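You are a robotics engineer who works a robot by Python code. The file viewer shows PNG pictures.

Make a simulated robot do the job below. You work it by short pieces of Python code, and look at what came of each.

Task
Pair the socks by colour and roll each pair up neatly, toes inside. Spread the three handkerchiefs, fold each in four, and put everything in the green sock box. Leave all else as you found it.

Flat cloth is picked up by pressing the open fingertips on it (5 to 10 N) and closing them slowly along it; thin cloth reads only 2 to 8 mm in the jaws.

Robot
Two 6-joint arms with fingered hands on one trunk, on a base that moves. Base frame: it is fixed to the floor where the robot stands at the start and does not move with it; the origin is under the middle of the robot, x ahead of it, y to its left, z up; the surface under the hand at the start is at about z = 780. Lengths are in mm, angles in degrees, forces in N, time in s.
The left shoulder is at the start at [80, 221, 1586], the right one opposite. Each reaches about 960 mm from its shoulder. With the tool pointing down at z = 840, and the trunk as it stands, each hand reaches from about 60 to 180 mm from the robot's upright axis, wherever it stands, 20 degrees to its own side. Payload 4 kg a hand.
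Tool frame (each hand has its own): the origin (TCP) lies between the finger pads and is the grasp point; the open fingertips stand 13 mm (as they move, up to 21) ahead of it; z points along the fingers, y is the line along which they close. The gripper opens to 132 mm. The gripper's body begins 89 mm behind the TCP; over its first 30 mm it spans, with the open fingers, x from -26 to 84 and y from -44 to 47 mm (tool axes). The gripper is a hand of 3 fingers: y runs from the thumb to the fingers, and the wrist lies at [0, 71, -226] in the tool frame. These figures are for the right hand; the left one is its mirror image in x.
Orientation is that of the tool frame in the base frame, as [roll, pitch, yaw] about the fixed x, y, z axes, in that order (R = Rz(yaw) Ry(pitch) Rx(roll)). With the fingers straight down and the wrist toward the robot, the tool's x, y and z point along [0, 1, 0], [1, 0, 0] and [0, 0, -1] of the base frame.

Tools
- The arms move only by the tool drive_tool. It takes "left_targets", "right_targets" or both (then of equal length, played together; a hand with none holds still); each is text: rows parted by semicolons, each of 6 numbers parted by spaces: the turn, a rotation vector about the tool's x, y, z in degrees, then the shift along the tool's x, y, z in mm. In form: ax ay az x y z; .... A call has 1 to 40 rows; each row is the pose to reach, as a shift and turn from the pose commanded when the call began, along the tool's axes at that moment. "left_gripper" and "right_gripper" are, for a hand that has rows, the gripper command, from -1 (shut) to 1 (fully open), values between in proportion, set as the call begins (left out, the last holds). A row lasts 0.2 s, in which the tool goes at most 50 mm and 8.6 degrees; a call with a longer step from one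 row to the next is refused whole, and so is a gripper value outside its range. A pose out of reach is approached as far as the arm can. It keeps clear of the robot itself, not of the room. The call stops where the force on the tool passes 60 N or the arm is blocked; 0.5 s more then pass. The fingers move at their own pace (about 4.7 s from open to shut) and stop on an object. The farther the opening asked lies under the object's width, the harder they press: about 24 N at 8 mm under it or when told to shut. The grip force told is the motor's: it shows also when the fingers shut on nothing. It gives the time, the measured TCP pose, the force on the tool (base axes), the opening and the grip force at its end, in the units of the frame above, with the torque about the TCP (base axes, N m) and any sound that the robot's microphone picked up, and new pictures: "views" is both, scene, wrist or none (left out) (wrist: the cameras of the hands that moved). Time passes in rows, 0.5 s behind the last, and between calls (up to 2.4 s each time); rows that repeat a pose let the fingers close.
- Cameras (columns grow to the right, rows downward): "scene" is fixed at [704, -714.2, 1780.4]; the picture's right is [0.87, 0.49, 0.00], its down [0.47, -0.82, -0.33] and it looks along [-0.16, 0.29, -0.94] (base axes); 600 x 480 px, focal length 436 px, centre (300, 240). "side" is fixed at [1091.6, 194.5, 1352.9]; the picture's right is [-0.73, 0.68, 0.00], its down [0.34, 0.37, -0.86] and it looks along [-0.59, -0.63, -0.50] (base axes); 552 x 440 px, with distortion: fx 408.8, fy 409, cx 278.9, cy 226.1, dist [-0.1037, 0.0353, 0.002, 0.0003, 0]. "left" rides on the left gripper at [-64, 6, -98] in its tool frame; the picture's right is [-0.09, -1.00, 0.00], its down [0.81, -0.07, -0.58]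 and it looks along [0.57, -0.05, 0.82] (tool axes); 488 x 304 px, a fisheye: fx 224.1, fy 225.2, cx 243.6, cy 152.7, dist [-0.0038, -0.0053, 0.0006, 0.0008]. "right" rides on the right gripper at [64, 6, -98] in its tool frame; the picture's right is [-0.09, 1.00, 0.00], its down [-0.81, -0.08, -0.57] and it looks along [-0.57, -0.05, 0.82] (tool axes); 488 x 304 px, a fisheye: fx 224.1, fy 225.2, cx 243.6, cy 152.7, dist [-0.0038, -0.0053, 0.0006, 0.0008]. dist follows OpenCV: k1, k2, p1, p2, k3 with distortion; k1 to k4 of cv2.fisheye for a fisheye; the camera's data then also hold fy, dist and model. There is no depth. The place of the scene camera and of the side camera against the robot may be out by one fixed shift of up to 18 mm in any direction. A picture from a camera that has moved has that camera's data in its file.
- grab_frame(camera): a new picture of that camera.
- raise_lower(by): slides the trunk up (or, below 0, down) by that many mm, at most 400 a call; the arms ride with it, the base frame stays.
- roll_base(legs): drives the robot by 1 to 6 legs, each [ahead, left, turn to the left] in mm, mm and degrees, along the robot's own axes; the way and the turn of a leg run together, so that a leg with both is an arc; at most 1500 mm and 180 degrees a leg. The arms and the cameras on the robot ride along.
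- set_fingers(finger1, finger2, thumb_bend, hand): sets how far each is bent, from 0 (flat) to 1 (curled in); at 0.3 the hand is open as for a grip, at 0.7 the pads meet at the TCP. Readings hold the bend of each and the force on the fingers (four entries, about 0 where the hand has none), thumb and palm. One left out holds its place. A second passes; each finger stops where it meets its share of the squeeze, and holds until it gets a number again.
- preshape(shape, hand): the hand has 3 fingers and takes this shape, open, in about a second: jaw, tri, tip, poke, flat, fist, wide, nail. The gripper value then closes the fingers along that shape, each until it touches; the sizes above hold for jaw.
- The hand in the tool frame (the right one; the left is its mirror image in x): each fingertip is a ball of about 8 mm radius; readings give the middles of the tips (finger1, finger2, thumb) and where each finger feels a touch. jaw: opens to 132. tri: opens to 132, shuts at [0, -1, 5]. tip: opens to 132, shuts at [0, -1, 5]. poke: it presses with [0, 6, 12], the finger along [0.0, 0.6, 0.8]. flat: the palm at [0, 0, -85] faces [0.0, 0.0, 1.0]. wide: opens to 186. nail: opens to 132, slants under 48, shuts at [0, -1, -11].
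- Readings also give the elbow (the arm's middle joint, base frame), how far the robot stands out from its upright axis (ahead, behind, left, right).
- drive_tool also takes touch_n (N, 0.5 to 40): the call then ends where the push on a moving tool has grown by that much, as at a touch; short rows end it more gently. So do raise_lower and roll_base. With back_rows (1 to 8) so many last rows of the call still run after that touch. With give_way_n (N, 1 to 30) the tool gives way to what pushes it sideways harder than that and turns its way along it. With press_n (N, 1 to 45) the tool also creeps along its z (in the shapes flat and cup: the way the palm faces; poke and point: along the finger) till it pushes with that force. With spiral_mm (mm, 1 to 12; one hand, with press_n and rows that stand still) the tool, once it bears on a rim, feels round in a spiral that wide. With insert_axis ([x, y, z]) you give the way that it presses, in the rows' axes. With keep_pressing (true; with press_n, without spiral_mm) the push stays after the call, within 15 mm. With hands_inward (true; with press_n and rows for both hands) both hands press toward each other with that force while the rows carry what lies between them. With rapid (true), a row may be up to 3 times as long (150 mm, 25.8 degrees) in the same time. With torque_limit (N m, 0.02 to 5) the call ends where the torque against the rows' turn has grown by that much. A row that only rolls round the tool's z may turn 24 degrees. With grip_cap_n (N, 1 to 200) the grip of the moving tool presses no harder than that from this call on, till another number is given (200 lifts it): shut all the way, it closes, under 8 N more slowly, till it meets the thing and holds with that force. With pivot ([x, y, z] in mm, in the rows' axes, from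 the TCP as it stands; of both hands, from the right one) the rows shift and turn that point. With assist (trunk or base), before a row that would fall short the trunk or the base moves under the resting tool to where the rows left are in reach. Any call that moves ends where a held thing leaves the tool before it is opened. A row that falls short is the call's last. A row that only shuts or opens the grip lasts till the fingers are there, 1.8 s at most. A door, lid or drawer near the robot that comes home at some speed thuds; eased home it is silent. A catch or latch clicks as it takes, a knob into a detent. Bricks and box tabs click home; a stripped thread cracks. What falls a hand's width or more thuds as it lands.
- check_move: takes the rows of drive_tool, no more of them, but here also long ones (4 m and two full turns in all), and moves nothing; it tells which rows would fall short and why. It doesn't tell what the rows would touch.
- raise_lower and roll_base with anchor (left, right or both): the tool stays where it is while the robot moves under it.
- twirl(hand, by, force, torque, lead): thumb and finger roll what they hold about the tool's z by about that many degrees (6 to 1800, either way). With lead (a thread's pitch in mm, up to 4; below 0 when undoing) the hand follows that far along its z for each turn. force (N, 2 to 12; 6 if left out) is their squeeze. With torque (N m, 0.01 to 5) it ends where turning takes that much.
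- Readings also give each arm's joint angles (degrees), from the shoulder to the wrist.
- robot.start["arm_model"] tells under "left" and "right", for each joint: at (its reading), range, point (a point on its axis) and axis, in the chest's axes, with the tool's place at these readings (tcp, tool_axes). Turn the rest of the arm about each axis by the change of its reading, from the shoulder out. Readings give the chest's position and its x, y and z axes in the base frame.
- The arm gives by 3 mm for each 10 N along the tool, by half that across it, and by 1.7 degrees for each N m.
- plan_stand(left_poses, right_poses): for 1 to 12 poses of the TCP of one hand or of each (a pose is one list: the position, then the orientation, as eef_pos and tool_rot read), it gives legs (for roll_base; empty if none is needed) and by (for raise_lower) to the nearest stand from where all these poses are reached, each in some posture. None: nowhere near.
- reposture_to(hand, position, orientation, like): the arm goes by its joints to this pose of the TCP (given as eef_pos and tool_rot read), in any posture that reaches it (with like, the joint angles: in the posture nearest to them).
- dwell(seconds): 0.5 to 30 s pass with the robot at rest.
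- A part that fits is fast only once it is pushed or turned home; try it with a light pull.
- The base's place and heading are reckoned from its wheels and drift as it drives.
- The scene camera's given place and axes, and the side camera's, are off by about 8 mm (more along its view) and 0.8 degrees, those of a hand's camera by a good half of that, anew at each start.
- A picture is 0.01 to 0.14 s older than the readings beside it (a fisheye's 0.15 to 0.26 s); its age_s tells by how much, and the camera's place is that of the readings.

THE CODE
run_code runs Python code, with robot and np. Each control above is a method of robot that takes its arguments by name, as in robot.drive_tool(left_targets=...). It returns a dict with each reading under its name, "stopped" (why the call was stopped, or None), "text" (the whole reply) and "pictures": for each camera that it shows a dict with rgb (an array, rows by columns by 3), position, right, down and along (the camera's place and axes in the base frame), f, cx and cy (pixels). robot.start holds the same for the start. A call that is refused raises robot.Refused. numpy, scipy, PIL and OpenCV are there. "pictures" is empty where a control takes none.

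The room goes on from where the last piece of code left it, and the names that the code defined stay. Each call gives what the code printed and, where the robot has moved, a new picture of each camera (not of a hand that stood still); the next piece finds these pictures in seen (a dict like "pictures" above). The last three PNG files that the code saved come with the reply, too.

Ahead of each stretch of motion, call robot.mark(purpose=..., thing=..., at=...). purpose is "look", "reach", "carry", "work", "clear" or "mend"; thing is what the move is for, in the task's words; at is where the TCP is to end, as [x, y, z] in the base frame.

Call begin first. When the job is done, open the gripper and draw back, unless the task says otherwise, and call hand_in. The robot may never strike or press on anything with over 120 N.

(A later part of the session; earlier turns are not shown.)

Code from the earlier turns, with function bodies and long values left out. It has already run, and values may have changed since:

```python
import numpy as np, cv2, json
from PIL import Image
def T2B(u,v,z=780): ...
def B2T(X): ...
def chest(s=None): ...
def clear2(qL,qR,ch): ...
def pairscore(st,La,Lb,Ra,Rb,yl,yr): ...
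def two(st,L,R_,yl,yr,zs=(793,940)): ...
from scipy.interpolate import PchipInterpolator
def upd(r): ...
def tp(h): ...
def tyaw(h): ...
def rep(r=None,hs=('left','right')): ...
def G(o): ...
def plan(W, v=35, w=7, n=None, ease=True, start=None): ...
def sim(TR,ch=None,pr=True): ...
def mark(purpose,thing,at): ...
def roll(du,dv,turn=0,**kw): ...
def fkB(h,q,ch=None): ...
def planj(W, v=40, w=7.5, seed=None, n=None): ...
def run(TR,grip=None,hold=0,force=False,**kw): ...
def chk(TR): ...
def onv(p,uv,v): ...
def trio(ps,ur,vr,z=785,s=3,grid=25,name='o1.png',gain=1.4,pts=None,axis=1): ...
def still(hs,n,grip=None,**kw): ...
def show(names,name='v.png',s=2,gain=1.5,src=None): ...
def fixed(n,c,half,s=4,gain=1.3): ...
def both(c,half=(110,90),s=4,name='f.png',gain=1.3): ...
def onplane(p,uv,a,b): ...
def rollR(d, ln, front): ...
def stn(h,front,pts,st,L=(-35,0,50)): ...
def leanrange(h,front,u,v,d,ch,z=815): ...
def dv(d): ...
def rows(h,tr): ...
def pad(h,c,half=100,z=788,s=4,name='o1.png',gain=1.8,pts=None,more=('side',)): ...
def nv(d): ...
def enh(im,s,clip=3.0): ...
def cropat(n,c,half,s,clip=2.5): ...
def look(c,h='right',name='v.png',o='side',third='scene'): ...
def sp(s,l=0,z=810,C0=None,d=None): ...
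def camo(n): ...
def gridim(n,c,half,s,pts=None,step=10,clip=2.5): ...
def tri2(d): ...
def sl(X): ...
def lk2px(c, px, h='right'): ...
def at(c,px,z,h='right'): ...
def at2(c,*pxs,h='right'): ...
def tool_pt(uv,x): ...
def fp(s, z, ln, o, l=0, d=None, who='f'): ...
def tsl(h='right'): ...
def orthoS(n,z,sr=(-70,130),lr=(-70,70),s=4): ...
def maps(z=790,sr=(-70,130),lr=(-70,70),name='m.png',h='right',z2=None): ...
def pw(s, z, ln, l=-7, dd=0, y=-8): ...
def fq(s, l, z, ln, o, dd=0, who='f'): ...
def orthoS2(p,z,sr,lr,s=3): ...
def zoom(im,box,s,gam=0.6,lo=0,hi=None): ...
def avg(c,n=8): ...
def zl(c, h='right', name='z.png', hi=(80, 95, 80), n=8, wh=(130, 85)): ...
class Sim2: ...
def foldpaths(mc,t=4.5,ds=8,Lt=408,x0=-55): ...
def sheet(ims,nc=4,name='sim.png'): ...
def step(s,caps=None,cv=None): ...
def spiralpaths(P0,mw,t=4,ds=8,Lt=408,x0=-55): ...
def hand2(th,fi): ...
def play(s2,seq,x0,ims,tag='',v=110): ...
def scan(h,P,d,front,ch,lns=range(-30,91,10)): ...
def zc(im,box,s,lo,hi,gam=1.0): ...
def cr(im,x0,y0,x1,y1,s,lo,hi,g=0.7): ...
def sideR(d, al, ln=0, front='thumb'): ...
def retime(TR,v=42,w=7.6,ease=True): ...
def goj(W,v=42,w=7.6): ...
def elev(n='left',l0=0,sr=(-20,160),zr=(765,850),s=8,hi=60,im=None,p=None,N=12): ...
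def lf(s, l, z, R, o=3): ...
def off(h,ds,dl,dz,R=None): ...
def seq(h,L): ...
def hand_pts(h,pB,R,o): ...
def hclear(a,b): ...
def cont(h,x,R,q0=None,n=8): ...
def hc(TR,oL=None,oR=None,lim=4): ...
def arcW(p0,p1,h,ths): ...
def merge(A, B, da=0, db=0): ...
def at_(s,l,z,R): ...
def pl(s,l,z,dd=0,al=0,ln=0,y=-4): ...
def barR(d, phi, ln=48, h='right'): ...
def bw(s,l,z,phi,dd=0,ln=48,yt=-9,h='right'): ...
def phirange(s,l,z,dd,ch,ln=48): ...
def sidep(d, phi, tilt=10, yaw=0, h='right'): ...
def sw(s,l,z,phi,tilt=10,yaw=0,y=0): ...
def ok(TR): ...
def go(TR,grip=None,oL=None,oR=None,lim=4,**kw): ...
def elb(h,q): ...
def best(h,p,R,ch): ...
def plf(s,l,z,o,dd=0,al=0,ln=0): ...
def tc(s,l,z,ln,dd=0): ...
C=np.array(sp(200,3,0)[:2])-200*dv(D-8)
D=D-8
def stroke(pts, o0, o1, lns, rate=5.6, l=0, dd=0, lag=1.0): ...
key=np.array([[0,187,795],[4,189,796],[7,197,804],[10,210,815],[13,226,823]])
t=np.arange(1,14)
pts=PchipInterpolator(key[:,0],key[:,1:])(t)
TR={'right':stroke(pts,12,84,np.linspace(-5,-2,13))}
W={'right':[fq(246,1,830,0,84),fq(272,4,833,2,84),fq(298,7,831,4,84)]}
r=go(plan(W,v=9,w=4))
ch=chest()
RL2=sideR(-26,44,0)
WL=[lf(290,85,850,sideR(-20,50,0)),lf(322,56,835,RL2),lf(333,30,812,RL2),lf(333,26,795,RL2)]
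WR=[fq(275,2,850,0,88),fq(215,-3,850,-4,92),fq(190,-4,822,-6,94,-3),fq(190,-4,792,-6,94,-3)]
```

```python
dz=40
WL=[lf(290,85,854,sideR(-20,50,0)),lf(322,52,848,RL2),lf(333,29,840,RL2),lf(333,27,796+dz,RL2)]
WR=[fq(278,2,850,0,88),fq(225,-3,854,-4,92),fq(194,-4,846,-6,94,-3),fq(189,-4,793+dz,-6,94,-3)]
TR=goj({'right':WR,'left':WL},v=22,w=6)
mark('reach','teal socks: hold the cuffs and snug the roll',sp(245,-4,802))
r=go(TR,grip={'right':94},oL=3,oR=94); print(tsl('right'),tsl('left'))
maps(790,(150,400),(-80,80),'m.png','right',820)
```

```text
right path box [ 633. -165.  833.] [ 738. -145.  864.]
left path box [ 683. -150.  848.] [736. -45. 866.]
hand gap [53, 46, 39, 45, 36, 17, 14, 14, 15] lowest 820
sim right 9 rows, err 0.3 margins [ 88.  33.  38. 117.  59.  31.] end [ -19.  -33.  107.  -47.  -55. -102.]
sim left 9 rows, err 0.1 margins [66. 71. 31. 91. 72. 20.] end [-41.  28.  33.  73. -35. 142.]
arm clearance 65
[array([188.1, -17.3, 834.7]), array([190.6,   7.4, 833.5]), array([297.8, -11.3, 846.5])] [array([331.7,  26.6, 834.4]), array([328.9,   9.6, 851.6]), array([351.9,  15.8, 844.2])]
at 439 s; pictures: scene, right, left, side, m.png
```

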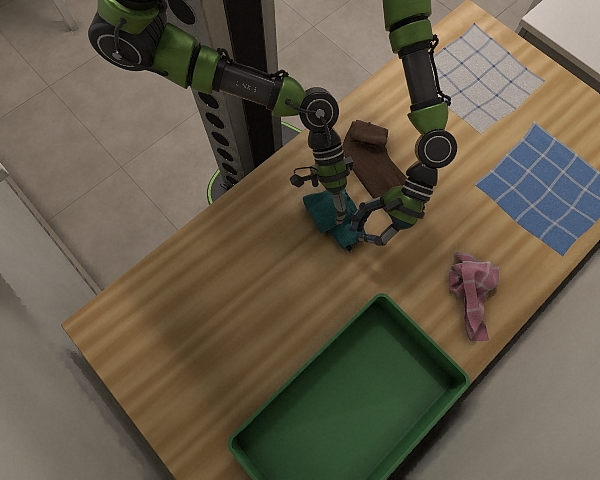

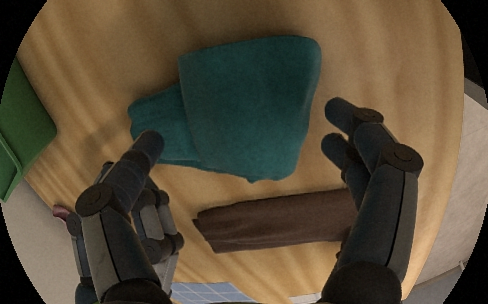

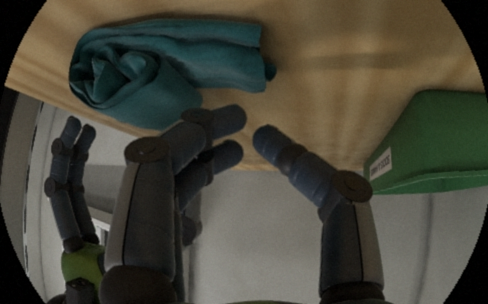

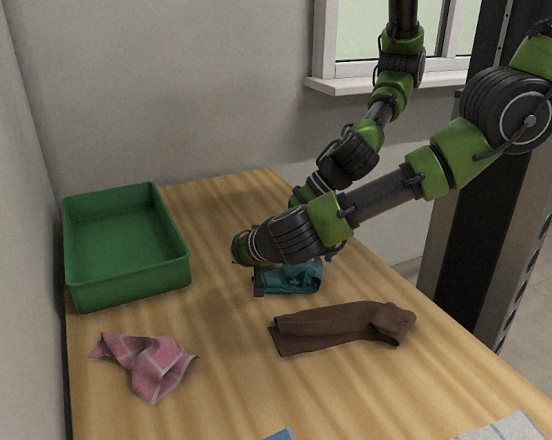

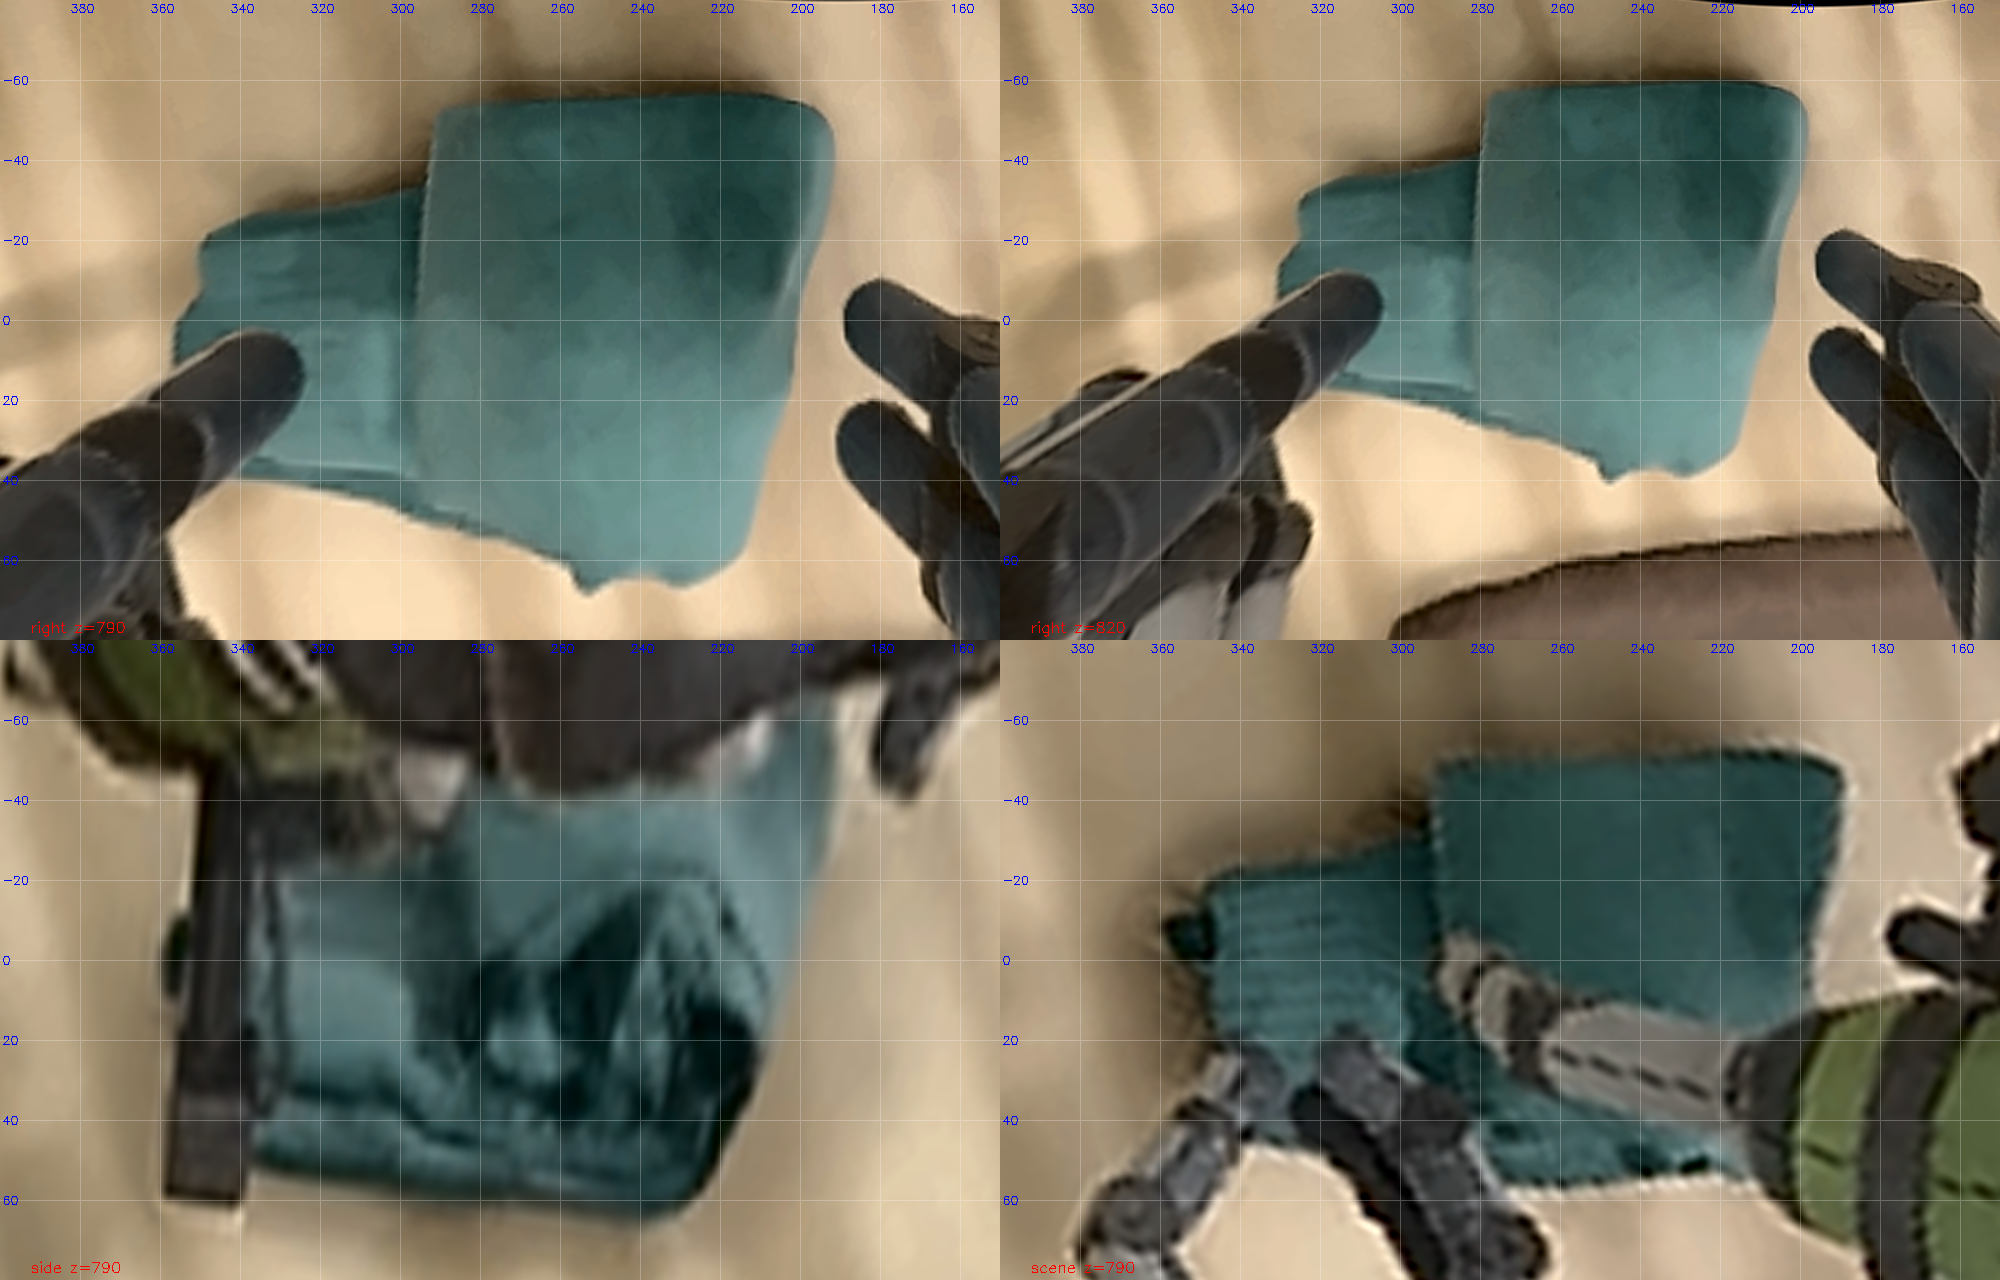

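```python
r=go(plan({'left':[off('left',2,-7,-2)],'right':[off('right',2,-2,-2)]},n=2,ease=False),oL=3,oR=94)
r=upd(robot.raise_lower(by=-39)); rep(r); print(tsl('right'),tsl('left'))
maps(790,(150,400),(-80,80),'m.png','right',820)
Image.fromarray(elev('left',42,(190,370),(765,875),7,90)).save('e.png')
```

```text
hand gap [14, 12] lowest 823
sim left 2 rows, err 0.1 margins [65. 94. 27. 89. 81. 32.] end [-42.  30.  29.  75. -34. 139.]
sim right 2 rows, err 0.1 margins [ 89.  33.  40. 118.  60.  68.] end [ -17.  -33.  107.  -46.  -54. -104.]
arm clearance 101
left T [ 734.6 -156.8  806.3] yaw 153 z [-0.31 -0.62 -0.72] F [1.4 2.4 0.8] open 3.6 grip 0.2 tips [[-12.5, 10.2, 5.3], [11.9, 10.5, 4.7], [-0.1, -11.3, 3.4]] ff [0.0, 0.1, 0.0, 0.1, 0.0, 0.0] q [-42.  28.  31.  73. -34. 141.]
right T [ 634.2 -148.5  803.4] yaw 159 z [ 0.09 -0.03 -1.  ] F [-0.2  0.9  0. ] open 94.7 grip 0.1 tips [[12.4, 54.7, 6.8], [-12.2, 53.6, 6.4], [0.7, -55.2, 3.8]] ff [0.1, 0.0, 0.0, 0.1, 0.0, 0.0] q [ -18.  -33.  107.  -46.  -54. -103.]
t 441.6 chest [ 288.  -10. 1487.] [273.5, -92.2, 0.3]
[array([190.7, -19.3, 791.5]), array([193.1,   5.2, 792. ]), array([300.3, -13.6, 804.8])] [array([333.9,  20.1, 793.9]), array([331.1,   3.1, 811.1]), array([354. ,   9.3, 803.7])]
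at 447 s; pictures: scene, right, left, side, m.png, e.png
```

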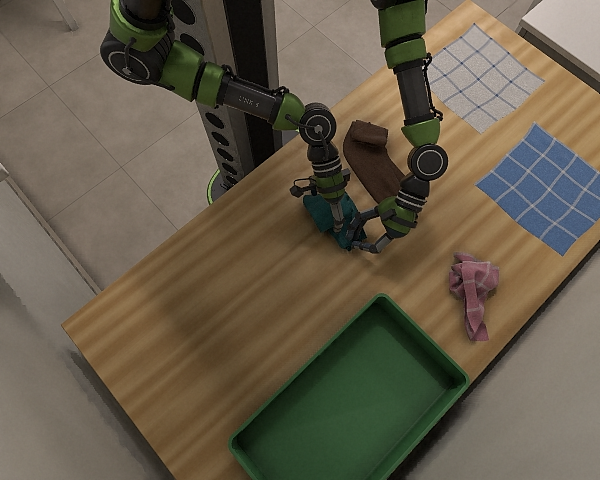

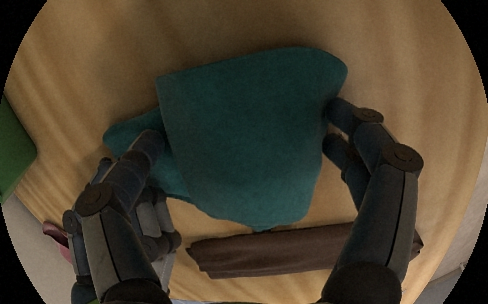

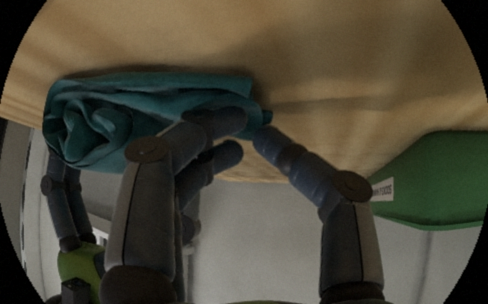

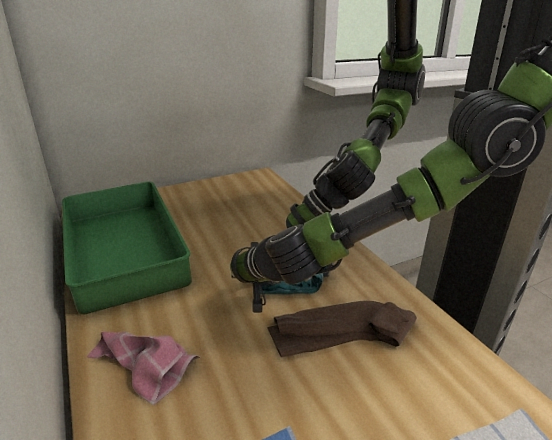

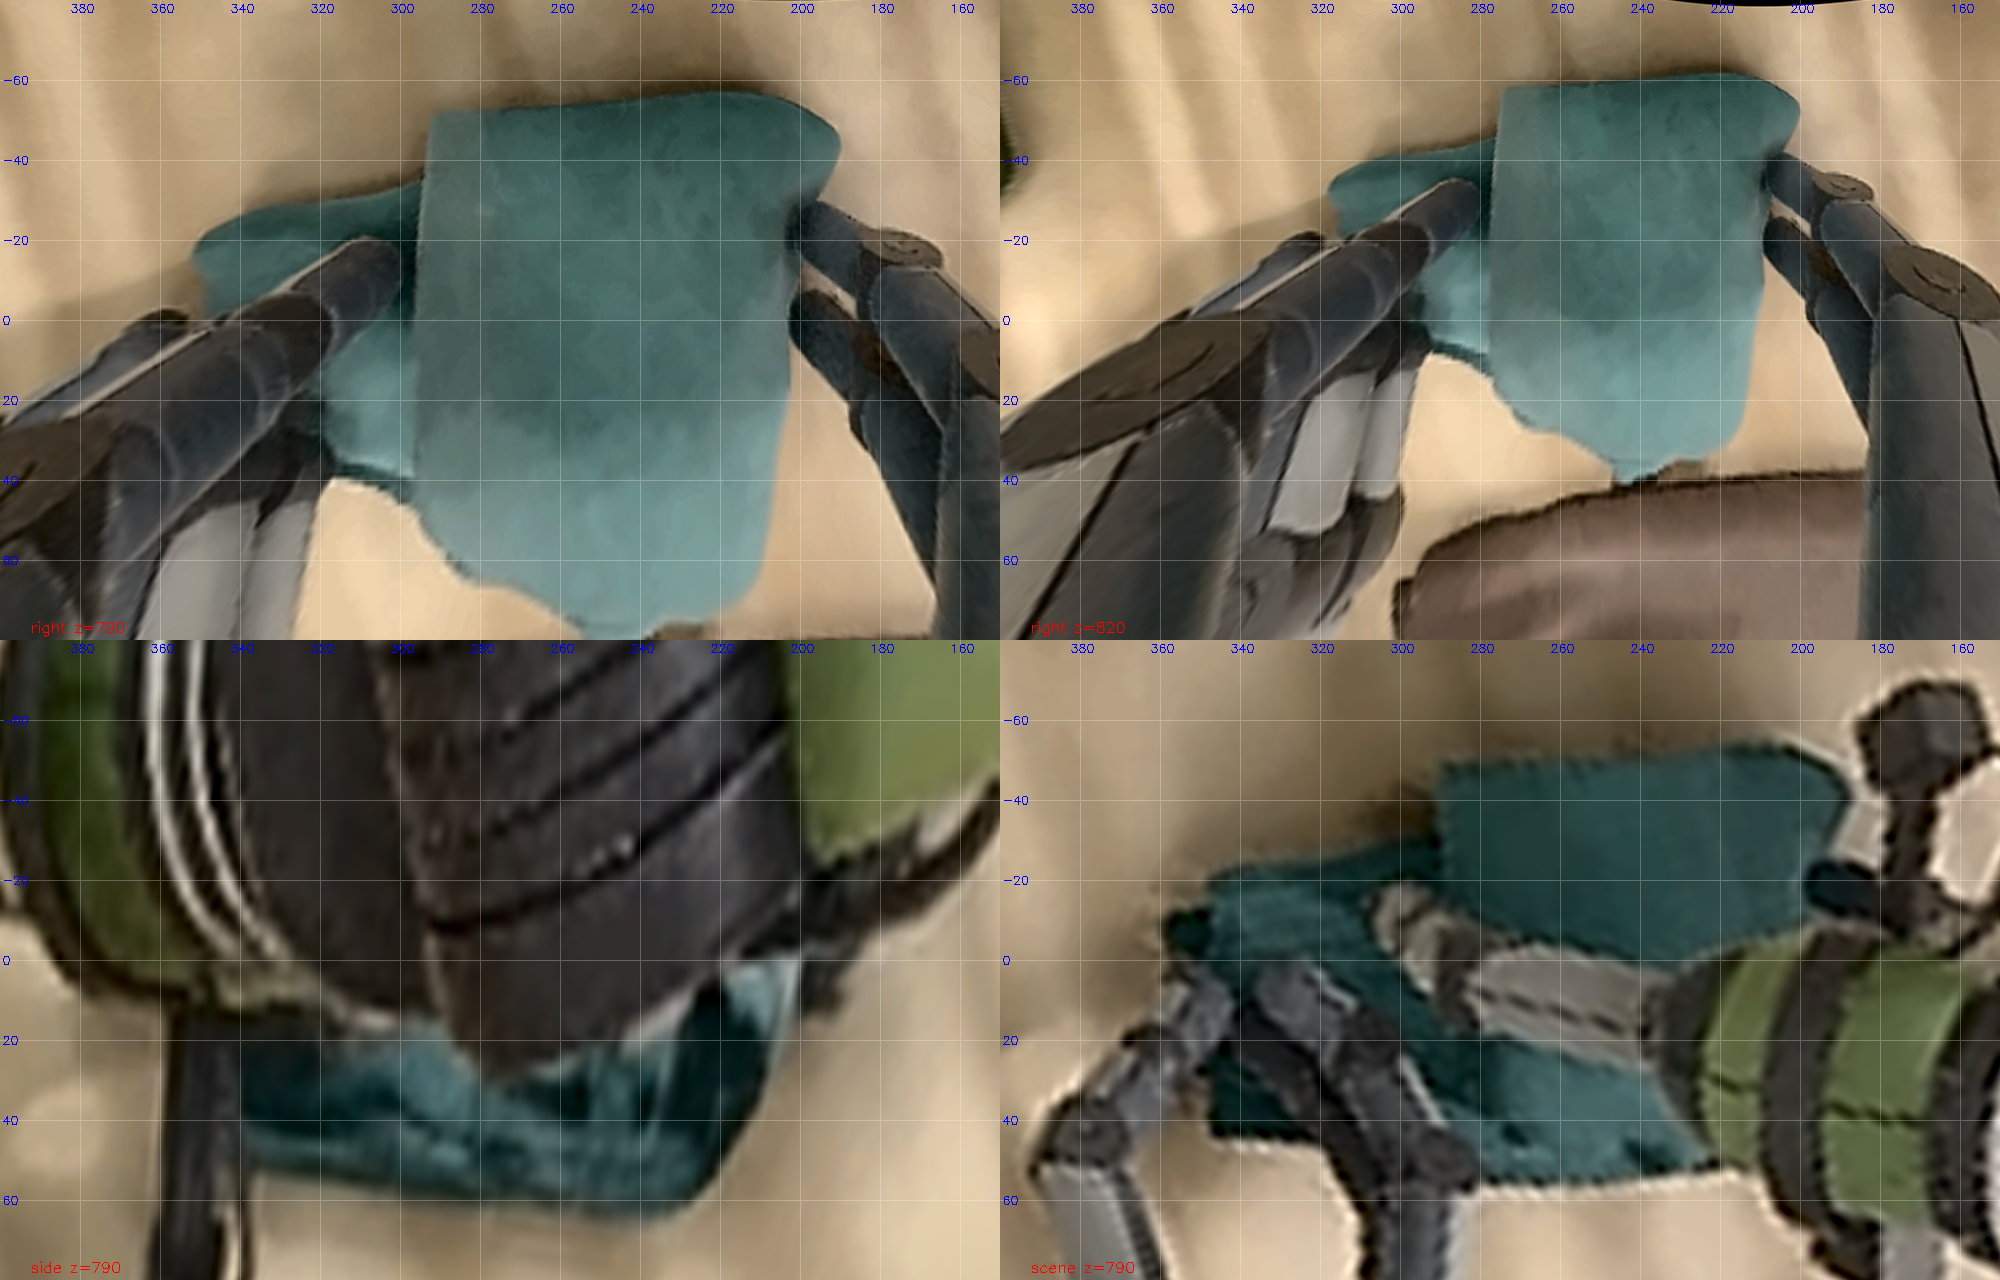

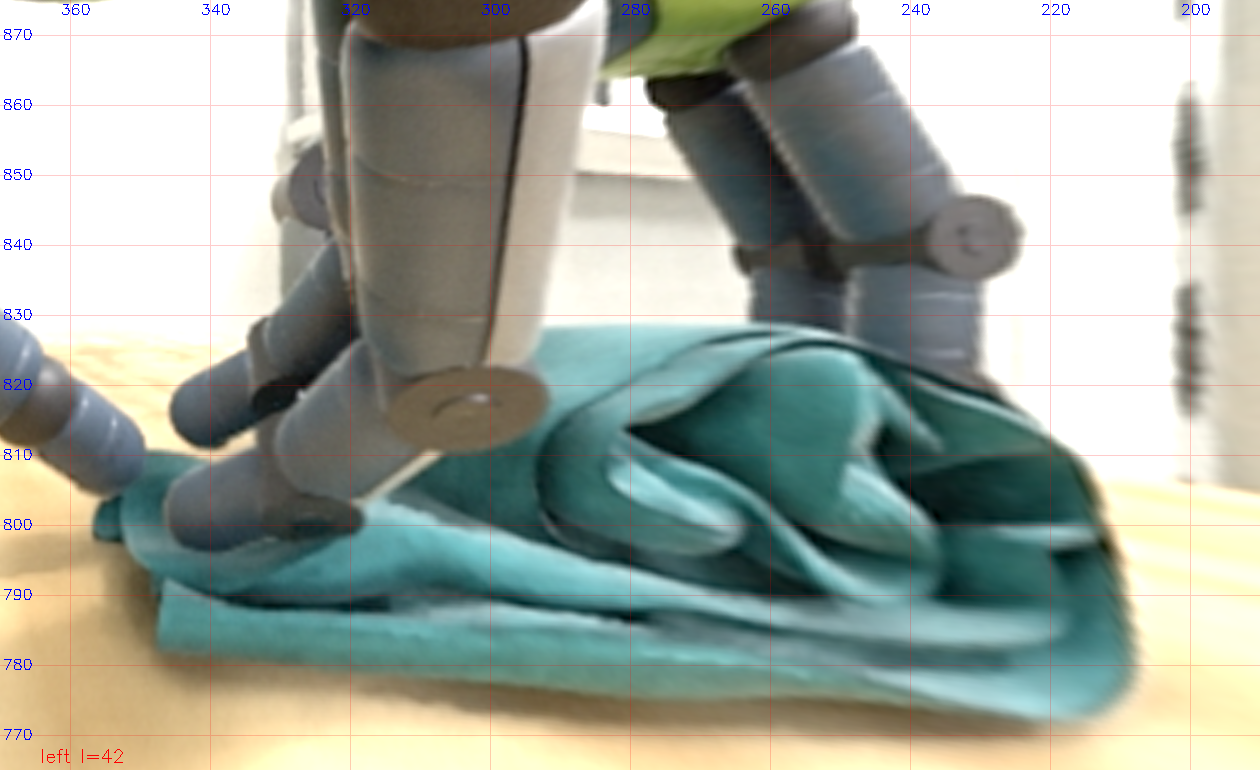

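```python
n=14
W={'right':[off('right',-21,5,0)],'left':[off('left',0,0,-1.5)]}
mark('work','teal socks: snug the roll',W['right'][-1][0])
TR=plan(W,n=n,ease=False); TR['left']=[TR['left'][-1]]*n
r=go(TR,grip={'right':18},oL=3,oR=60); rep(r); print(tsl('right'),tsl('left'))
maps(790,(150,400),(-80,80),'m.png','right',820)
Image.fromarray(elev('left',42,(190,370),(765,875),7,90)).save('e.png')
```

```text
hand gap [20, 21, 21, 22, 23, 23, 24, 24, 25, 25, 25, 26, 26, 27] lowest 783
sim right 14 rows, err 0.0 margins [ 82.  32.  40. 117.  56.  68.] end [-25. -34. 107. -47. -59. -97.]
sim left 14 rows, err 0.0 margins [65. 94. 26. 88. 81. 34.] end [-42.  30.  28.  76. -34. 138.]
arm clearance 102
  > left joints allow a turn about the tool's z of: [10.0, -10.0]
  > right joints allow a turn about the tool's z of: [110.0, -30.0]
left T [ 734.8 -157.   805.2] yaw 153 z [-0.31 -0.62 -0.72] F [0.7 2.8 3.3] open 3.3 grip 0.1 tips [[-12.5, 10.2, 5.3], [11.9, 10.5, 4.7], [-0.1, -11.3, 3.4]] ff [0.0, 0.0, 0.0, 0.1, 0.0, 0.0] q [-42.  29.  31.  74. -34. 140.]
right T [ 616.  -137.5  803.5] yaw 159 z [ 0.09 -0.03 -1.  ] F [0.7 0.5 0.5] open 15.8 grip 0.7 tips [[12.2, 17.9, 6.8], [-11.5, 17.9, 5.9], [-0.2, -17.2, 4.0]] ff [0.0, 0.0, 0.1, 0.0, 0.0, 0.0] q [-26. -34. 108. -48. -60. -96.]
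t 451.0 chest [ 288.  -10. 1487.] [273.5, -92.2, 0.3]
[array([206.6, -16.3, 795. ]), array([207.8,   7.4, 795.9]), array([241.9,  -5.8, 801.2])] [array([334.1,  20. , 792.8]), array([331.3,   3. , 810. ]), array([354.2,   9.2, 802.6])]
at 451 s; pictures: scene, right, side, m.png, e.png
```

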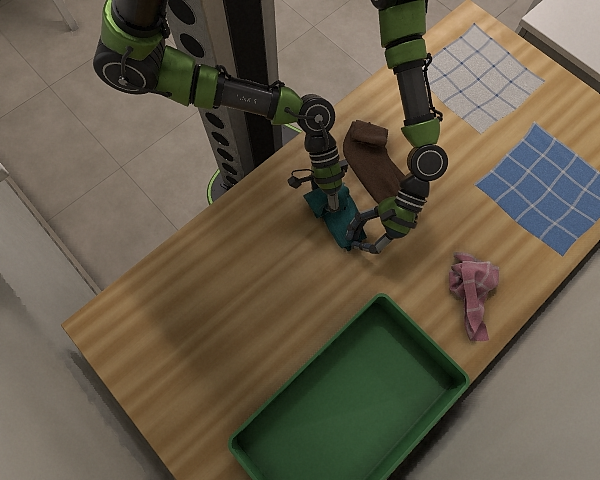

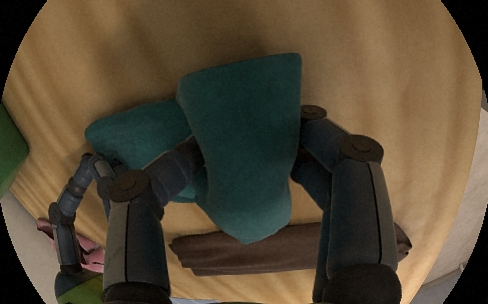

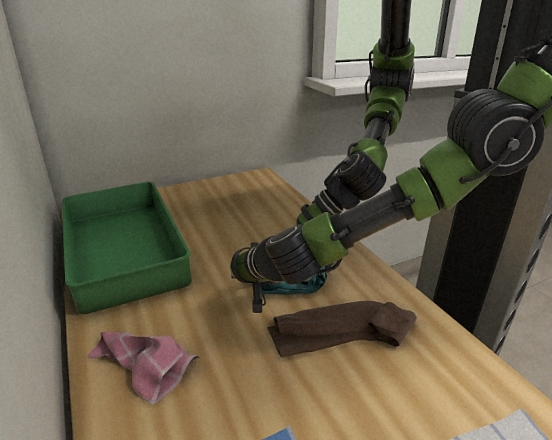

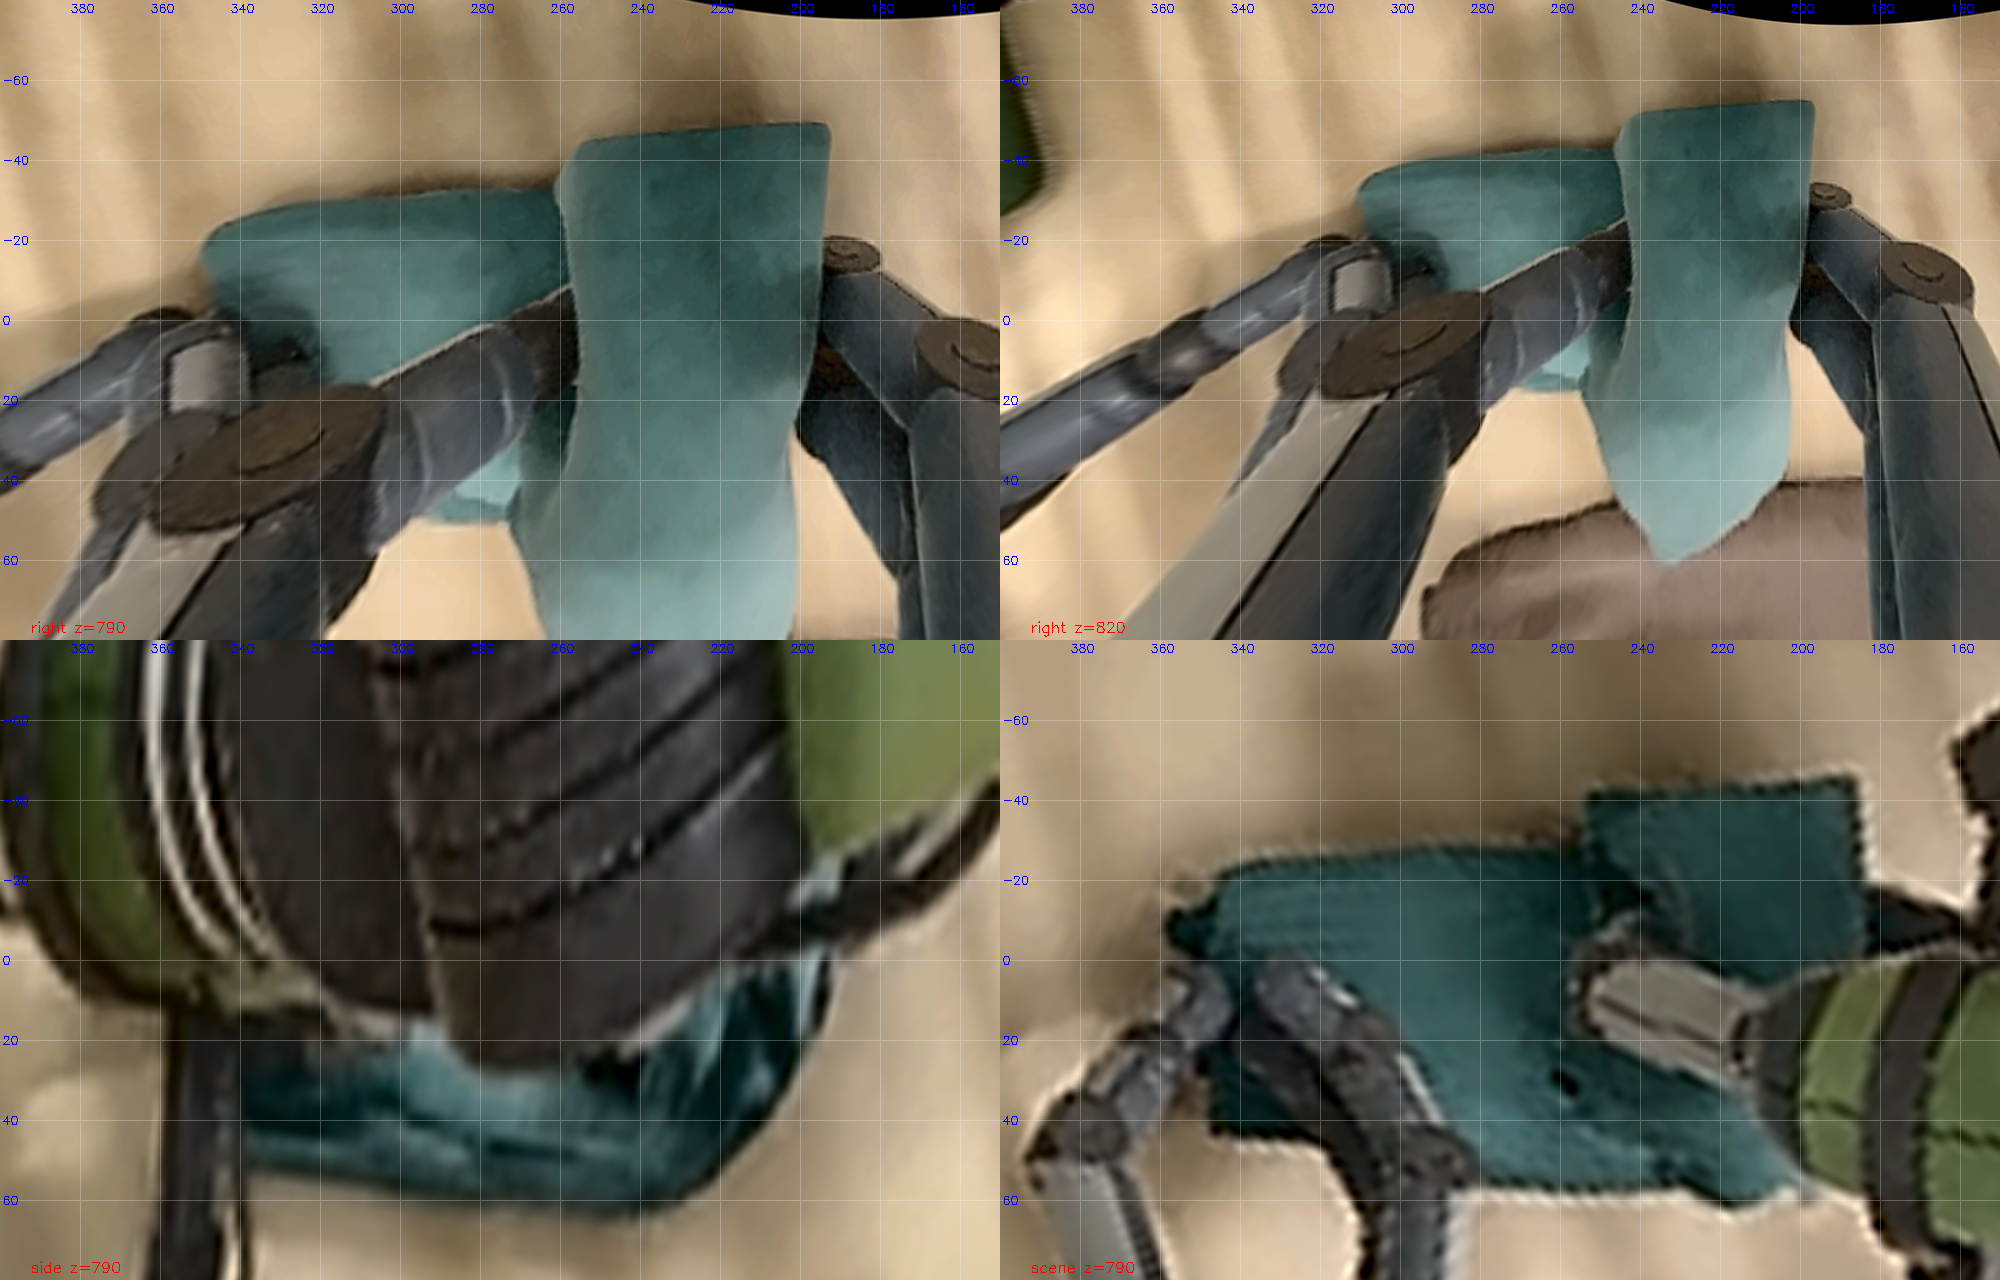

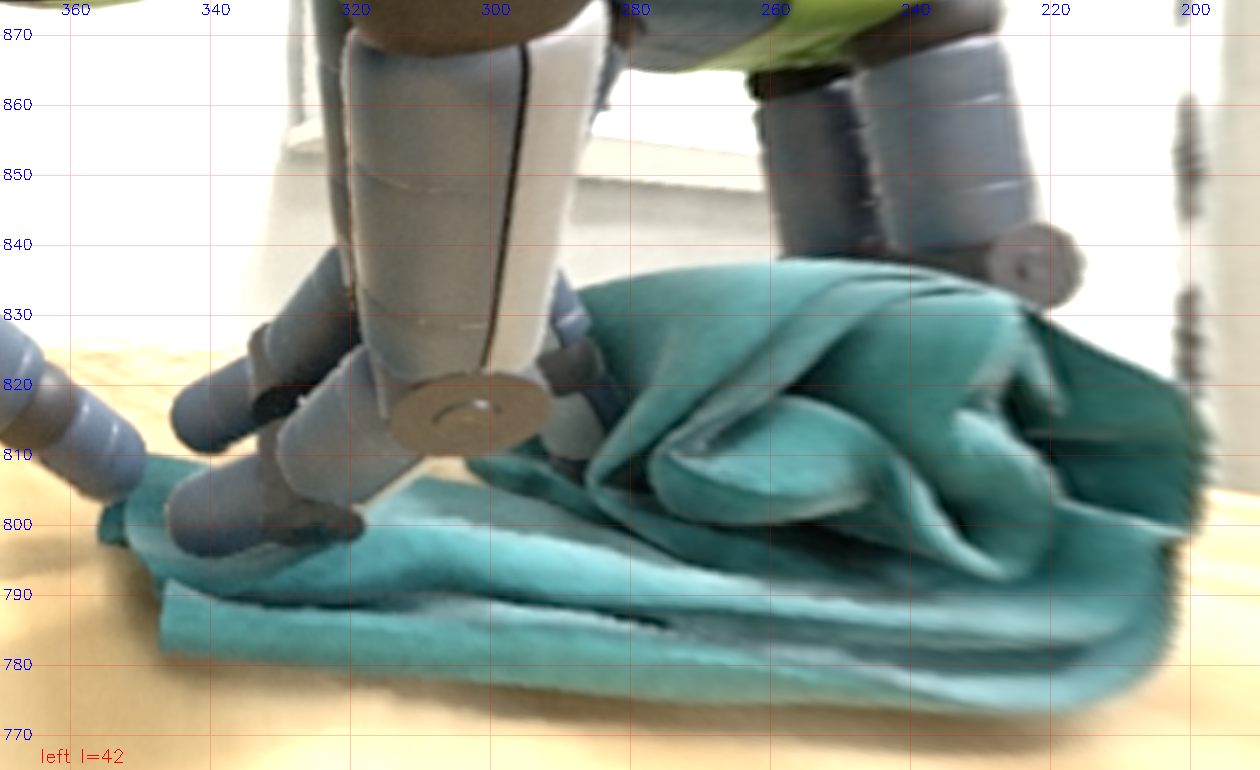

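```python
key=np.array([[0,207,795],[3,208,795],[6,214,800],[9,225,809],[12,240,819],[15,258,825]])
t=np.arange(1,16); pts=PchipInterpolator(key[:,0],key[:,1:])(t)
TRr=stroke(pts,18,76,np.linspace(-6,-6,15),l=-2,dd=-1)
WL=[lf(335,34,815,RL2),lf(325,70,846,RL2),lf(300,105,858,sideR(-18,52,0))]
TRl=plan({'left':WL},n=7)['left']; TRl=TRl+[TRl[-1]]*(15-len(TRl))
TR={'right':TRr,'left':TRl}
mark('work','teal socks: roll on with the fingertips',B2T(TR['right'][-1][0]))
r=go(TR,grip={'right':76},oL=3,oR=50); rep(r); print(tsl('right'))
maps(790,(170,420),(-80,80),'m.png','right',820)
Image.fromarray(elev('left',42,(190,370),(765,875),7,90)).save('e.png')
```

```text
hand gap [26, 29, 36, 45, 55, 66, 71, 70, 70, 70, 72, 73, 74, 75, 74] lowest 784
sim right 15 rows, err 0.3 margins [ 82.  32.  37. 116.  58.  48.] end [  -4.  -28.  110.  -37.  -50. -124.]
sim left 15 rows, err 0.2 margins [65. 77. 33. 94. 68. 11.] end [-30.  11.  66.  64. -47. 161.]
arm clearance 105
  > left joints allow a turn about the tool's z of: [70.0, 0.0]
  > right joints allow a turn about the tool's z of: [100.0, -20.0]
left T [728.8 -62.4 869.1] yaw 162 z [-0.24 -0.75 -0.62] F [ 1.4  2.6 -0.9] open 3.3 grip 0.0 tips [[-12.5, 10.2, 5.3], [11.9, 10.5, 4.7], [-0.1, -11.3, 3.4]] ff [0.1, 0.1, 0.1, 0.0, 0.0, 0.1] q [-30.  10.  67.  64. -47. 162.]
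right T [ 691.5 -159.1  834.8] yaw 161 z [ 0.1  -0.04 -0.99] F [0.1 0.6 0.3] open 74.9 grip 0.1 tips [[11.7, 45.9, 5.1], [-11.9, 46.4, 5.2], [0.2, -46.8, 3.8]] ff [0.0, 0.0, 0.0, 0.0, 0.0, 0.0] q [  -5.  -28.  110.  -38.  -50. -123.]
t 454.6 chest [ 288.   -9. 1487.] [273.5, -92.2, 0.3]
[array([257.6, -13.2, 824.9]), array([257.5,  10.4, 824.6]), array([349.8,  -3.3, 836. ])]
at 455 s; pictures: scene, right, left, side, m.png, e.png
```

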